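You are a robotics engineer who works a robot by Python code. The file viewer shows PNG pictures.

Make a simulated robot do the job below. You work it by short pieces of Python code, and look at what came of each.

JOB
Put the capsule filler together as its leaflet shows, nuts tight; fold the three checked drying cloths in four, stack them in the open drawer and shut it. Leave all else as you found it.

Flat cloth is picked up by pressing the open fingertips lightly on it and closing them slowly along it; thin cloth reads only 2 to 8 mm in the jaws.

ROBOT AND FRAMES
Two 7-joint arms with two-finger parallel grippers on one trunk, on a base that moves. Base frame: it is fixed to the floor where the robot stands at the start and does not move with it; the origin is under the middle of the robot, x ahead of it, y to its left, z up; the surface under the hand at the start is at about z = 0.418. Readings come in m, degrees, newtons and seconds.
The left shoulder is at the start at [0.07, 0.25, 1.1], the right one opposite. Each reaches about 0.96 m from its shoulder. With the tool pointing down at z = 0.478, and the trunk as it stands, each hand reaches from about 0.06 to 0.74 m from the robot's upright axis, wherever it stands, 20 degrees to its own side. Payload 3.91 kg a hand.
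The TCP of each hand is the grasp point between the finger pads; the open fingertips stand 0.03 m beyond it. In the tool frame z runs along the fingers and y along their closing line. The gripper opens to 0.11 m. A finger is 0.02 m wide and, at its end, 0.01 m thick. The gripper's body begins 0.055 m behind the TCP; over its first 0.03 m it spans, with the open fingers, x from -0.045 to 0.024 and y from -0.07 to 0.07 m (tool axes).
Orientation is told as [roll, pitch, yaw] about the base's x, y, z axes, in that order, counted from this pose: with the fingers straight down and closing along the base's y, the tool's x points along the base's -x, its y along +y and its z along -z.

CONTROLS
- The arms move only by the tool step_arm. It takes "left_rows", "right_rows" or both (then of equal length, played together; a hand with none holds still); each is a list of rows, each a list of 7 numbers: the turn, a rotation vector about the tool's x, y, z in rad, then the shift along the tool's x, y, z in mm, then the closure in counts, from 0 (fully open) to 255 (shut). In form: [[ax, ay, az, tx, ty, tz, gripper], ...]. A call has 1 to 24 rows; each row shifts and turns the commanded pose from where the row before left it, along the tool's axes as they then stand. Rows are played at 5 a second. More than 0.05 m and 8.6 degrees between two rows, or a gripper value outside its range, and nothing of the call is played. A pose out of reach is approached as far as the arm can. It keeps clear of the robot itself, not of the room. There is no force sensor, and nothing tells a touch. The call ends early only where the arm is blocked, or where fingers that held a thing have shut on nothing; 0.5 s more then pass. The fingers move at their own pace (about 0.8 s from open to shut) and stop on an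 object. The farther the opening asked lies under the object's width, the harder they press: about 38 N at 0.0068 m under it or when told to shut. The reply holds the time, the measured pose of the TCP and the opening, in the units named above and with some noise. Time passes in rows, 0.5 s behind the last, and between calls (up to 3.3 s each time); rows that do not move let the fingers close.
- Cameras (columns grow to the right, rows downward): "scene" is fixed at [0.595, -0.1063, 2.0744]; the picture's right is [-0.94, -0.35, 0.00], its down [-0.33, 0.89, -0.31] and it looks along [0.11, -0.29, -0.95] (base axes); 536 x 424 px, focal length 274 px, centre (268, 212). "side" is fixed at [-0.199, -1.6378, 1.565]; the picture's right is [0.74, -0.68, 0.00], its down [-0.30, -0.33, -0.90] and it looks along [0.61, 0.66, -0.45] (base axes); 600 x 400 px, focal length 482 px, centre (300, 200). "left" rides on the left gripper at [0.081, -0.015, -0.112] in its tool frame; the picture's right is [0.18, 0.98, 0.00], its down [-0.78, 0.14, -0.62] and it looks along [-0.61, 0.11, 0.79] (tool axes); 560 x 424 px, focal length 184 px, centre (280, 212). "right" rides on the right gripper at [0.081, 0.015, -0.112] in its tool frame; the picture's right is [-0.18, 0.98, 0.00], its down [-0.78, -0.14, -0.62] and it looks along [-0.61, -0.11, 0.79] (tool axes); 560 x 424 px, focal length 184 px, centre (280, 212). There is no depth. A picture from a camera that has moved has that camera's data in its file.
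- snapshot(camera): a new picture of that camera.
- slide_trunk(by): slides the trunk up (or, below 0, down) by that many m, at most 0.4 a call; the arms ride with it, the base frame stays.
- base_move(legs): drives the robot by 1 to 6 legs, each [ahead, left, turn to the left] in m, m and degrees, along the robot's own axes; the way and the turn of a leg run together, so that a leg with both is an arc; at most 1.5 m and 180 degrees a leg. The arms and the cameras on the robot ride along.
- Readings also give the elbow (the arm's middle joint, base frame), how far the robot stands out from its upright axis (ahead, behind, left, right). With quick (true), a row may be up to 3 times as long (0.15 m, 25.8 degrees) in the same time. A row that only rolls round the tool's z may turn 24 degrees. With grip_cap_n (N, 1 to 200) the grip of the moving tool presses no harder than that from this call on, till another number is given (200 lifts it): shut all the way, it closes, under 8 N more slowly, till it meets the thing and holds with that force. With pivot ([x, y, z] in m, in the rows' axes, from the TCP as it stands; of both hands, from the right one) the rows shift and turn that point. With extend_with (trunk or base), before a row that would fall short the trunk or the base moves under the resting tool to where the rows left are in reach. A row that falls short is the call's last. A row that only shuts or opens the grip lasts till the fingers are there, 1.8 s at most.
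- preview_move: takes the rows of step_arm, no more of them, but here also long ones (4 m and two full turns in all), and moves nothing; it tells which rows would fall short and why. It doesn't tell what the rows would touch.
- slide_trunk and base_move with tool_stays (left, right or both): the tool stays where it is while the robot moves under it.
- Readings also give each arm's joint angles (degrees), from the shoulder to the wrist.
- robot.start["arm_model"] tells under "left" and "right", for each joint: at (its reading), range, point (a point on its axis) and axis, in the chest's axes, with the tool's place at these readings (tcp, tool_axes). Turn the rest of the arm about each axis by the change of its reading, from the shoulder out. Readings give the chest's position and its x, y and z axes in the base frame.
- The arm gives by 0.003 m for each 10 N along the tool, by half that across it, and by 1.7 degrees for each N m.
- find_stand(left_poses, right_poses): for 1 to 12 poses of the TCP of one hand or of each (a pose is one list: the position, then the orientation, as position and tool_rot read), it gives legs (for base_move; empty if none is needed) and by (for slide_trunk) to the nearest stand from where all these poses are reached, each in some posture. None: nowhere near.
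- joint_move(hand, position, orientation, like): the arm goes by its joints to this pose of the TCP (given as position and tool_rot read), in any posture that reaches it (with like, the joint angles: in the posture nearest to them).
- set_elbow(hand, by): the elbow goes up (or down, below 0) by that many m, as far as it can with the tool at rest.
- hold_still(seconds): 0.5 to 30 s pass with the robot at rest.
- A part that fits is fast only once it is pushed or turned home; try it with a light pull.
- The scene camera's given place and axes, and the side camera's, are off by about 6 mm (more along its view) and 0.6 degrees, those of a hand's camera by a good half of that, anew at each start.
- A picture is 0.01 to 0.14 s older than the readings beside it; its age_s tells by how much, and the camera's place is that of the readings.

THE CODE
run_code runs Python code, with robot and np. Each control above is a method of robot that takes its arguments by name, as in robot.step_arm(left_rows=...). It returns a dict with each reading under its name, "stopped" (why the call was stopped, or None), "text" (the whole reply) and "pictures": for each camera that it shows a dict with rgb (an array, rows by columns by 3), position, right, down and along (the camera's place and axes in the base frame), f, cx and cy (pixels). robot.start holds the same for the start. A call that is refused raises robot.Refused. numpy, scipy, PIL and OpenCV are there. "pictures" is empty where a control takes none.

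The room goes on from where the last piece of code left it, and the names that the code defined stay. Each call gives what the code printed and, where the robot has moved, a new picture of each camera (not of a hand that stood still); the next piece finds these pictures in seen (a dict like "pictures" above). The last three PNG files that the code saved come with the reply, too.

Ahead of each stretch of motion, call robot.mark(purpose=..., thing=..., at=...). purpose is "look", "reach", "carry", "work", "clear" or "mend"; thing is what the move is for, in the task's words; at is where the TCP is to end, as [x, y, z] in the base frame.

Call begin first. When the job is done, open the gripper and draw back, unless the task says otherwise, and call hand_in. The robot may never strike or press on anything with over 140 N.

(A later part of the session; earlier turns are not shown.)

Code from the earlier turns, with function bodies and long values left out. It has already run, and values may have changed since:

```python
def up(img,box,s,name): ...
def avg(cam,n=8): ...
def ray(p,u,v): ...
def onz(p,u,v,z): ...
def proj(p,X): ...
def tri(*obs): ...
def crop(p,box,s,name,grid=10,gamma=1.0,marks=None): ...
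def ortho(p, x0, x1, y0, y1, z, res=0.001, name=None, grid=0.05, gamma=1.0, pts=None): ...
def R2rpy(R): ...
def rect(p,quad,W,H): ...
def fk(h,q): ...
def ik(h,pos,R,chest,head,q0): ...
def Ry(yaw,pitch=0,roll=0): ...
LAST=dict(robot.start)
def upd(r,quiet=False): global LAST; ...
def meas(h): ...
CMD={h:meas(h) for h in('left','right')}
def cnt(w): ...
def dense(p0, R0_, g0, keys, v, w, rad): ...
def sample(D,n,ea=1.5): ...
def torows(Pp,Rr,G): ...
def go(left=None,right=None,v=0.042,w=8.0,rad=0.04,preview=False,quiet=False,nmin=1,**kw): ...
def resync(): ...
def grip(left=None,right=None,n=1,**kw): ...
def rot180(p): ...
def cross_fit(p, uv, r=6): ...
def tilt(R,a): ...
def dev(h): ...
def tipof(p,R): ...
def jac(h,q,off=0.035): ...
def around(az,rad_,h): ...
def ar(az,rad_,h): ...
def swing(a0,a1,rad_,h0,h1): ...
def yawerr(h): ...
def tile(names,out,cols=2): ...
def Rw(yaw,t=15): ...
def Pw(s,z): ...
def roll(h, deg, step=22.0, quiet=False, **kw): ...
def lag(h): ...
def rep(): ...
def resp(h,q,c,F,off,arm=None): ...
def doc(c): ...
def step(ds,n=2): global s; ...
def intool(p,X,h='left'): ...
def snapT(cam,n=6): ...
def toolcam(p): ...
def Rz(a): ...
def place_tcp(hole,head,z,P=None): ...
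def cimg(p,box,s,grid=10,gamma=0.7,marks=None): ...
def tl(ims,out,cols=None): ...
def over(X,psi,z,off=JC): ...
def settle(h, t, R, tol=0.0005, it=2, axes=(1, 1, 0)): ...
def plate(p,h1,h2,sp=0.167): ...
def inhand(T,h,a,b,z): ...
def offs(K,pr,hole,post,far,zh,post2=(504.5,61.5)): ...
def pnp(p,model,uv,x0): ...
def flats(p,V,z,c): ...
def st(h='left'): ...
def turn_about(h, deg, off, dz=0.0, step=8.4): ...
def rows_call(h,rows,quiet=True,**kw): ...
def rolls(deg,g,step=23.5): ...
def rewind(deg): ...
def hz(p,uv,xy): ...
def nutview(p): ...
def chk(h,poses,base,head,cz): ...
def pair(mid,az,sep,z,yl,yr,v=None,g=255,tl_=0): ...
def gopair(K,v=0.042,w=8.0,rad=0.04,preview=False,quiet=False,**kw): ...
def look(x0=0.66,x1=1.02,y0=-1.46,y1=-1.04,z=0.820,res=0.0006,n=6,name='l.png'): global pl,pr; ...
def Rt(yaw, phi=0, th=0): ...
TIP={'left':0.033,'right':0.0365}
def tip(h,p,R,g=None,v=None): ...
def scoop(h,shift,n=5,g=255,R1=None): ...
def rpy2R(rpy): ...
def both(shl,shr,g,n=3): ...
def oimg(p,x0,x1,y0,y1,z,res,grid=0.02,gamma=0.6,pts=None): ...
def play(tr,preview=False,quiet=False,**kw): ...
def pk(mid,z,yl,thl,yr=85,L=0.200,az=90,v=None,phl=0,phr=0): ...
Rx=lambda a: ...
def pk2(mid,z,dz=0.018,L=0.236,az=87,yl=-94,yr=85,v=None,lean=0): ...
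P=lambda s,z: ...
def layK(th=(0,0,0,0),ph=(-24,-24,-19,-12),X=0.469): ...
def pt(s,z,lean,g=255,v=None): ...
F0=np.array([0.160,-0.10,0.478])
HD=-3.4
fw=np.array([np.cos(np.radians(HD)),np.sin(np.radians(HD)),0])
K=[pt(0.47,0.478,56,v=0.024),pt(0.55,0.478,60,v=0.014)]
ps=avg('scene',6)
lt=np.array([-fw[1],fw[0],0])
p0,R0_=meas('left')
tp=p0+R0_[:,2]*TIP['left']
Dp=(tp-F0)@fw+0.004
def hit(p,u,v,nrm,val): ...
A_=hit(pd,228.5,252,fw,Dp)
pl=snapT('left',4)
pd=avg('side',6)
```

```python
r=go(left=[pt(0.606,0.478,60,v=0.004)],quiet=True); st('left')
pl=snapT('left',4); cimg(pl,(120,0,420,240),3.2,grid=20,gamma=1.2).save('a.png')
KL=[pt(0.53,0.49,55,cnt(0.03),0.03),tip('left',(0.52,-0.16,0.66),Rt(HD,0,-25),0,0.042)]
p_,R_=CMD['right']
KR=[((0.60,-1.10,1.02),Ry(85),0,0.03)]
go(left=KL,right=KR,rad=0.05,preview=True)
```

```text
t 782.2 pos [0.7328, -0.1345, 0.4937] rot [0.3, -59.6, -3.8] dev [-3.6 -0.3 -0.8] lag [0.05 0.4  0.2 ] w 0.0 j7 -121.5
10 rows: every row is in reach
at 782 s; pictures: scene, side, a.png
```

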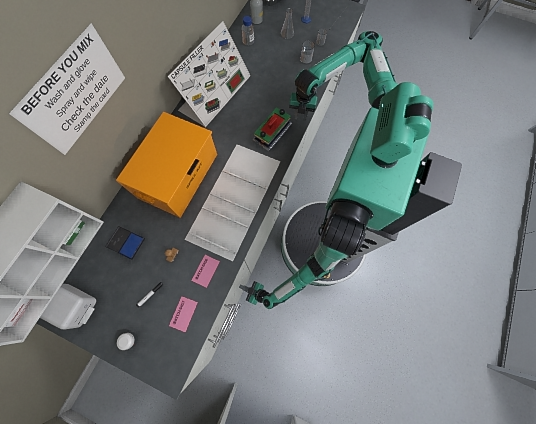

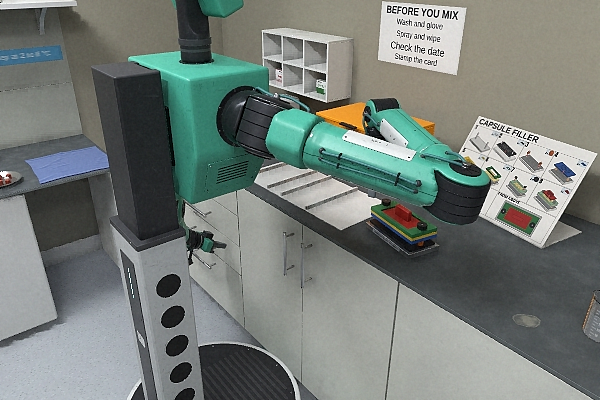

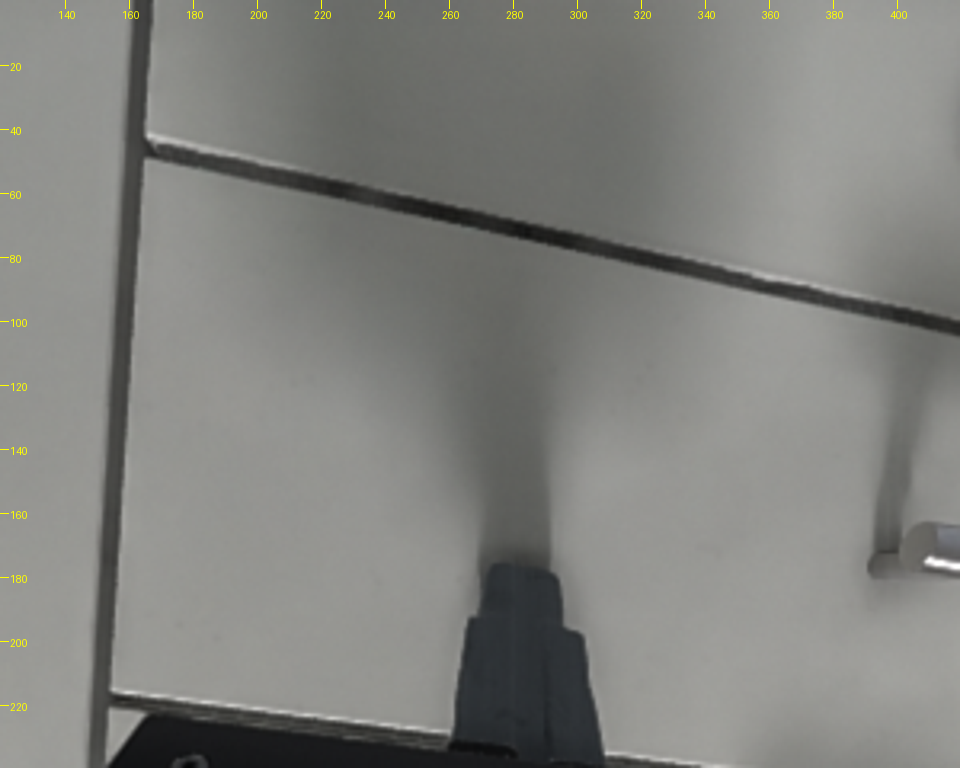

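```python
pr=snapT('right',6); pd=avg('side',6)
tl([cimg(pr,(110,25,270,225),4.2,grid=0,gamma=0.7),cimg(pd,(355,185,455,265),9,grid=0,gamma=0.8)],'a.png')
robot.mark(purpose='clear',thing='drawer',at=KL[-1][0].round(3).tolist())
r=go(left=KL,right=KR,rad=0.05,quiet=True); st('left'); st('right')
ps=avg('scene',6); pd=avg('side',6)
s0=robot.start['pictures']
tl([cimg(s0['scene'],(0,0,400,424),2.2,grid=0,gamma=0.85),cimg(ps,(0,0,400,424),2.2,grid=0,gamma=0.85)],'b.png')
tl([cimg(s0['side'],(0,0,600,400),1.55,grid=0,gamma=0.85),cimg(pd,(0,0,600,400),1.55,grid=0,gamma=0.85)],'c.png')
```

```text
t 785.4 pos [0.5064, -0.1604, 0.6893] rot [0.3, -25.0, -3.4] dev [ 0.3 -1.2 -0.6] lag [-0.3  0.   0. ] w 0.1101 j7 -55.4
t 785.4 pos [0.6001, -1.1009, 1.0187] rot [-0.1, -0.2, 85.1] dev [ 0.1 -0.9 -1.3] lag [ 0.1 -0.2 -0.1] w 0.1098 j7 122.9
at 785 s; pictures: scene, right, left, side, a.png, b.png, c.png
```

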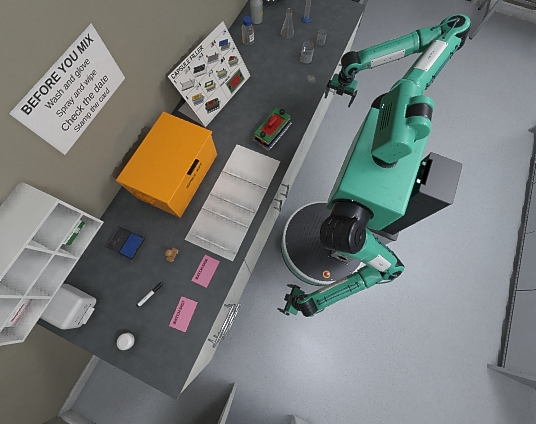

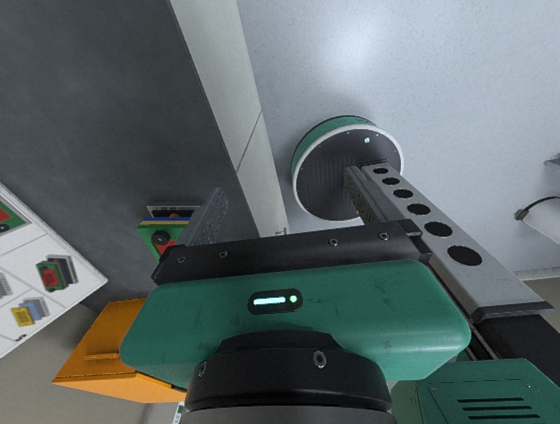

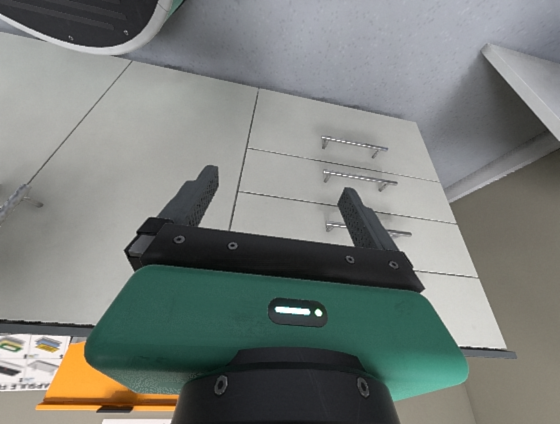

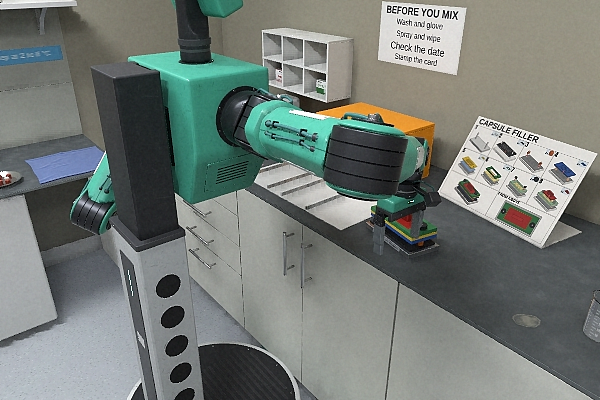

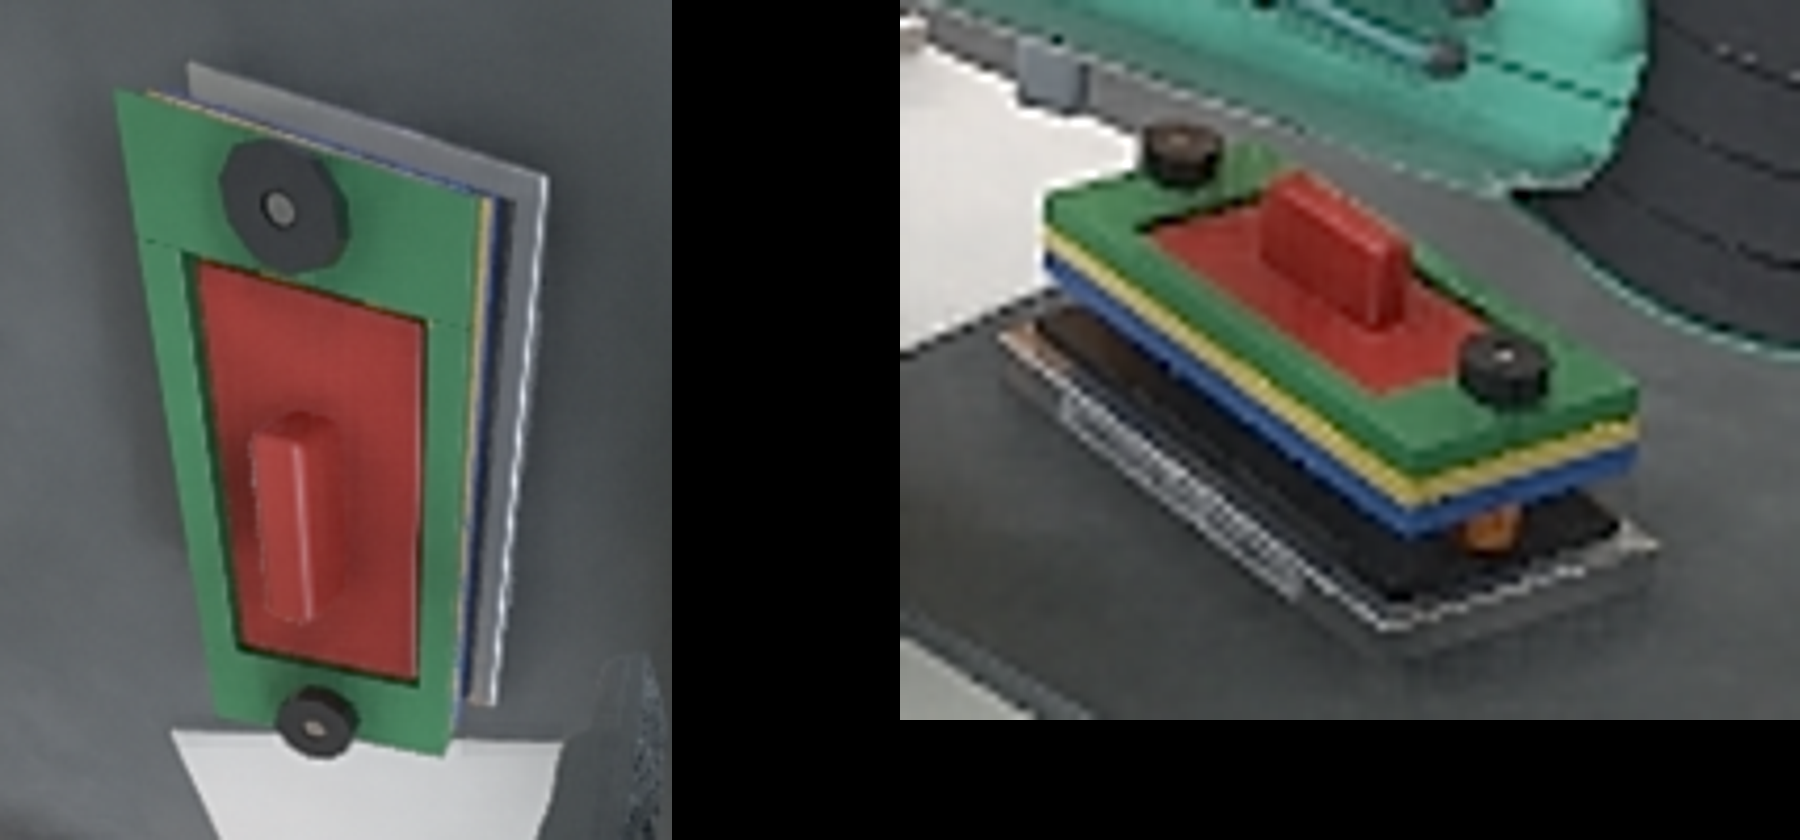

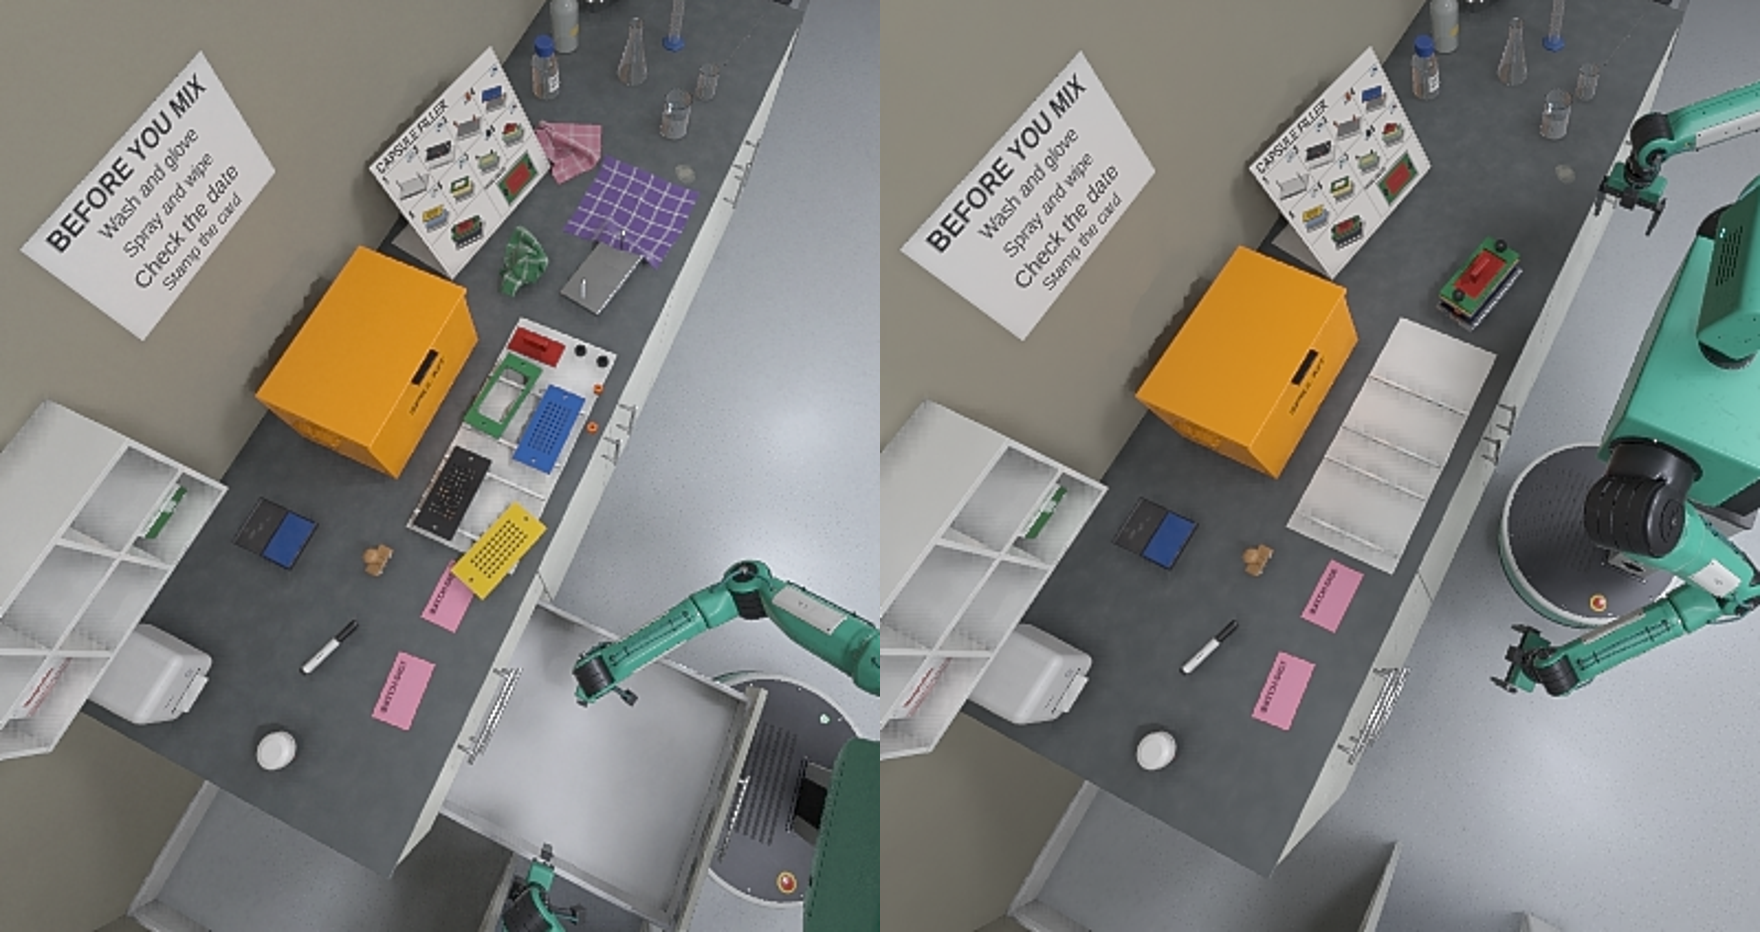

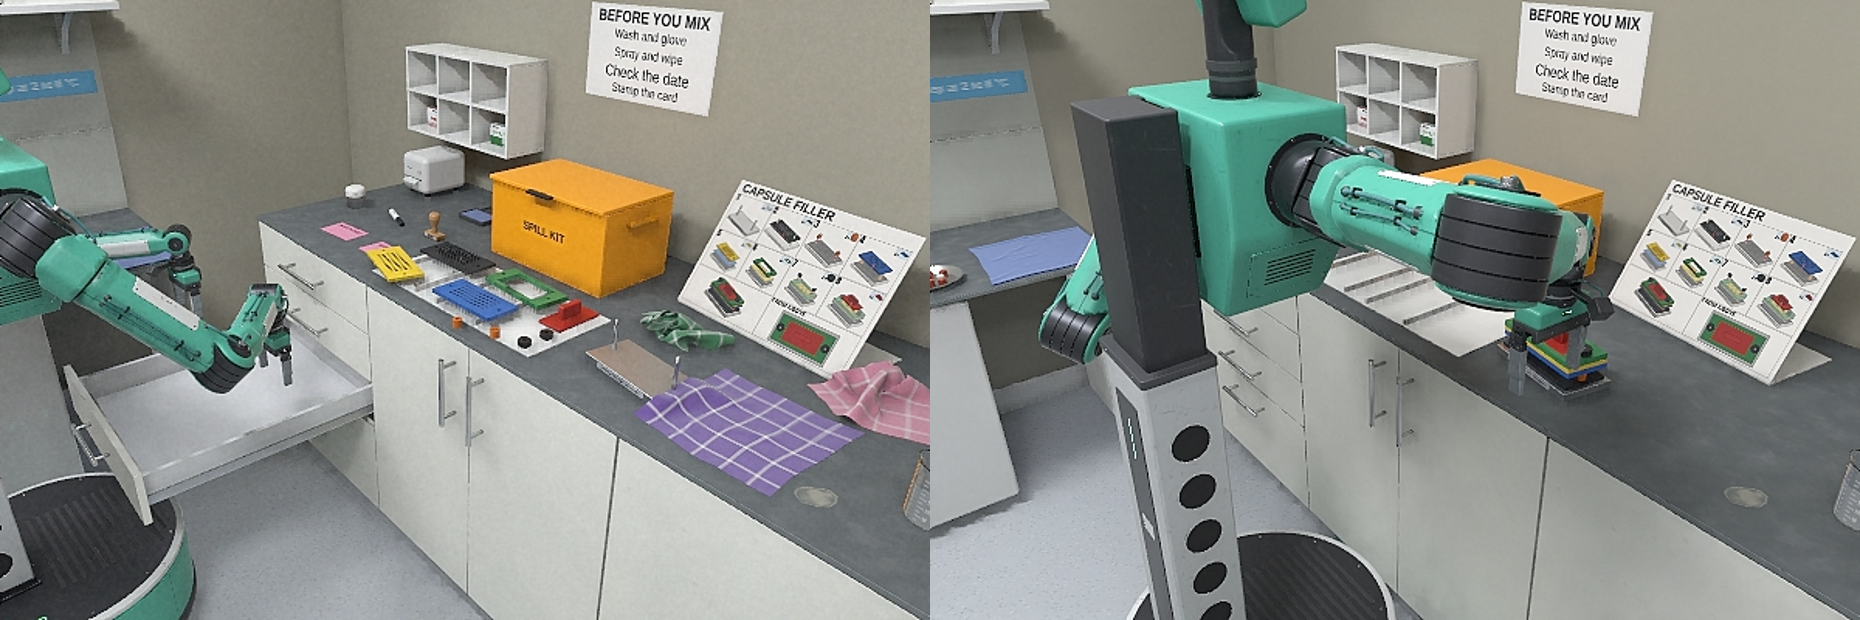

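Request:
hand_in()

```text
Handed in.
```

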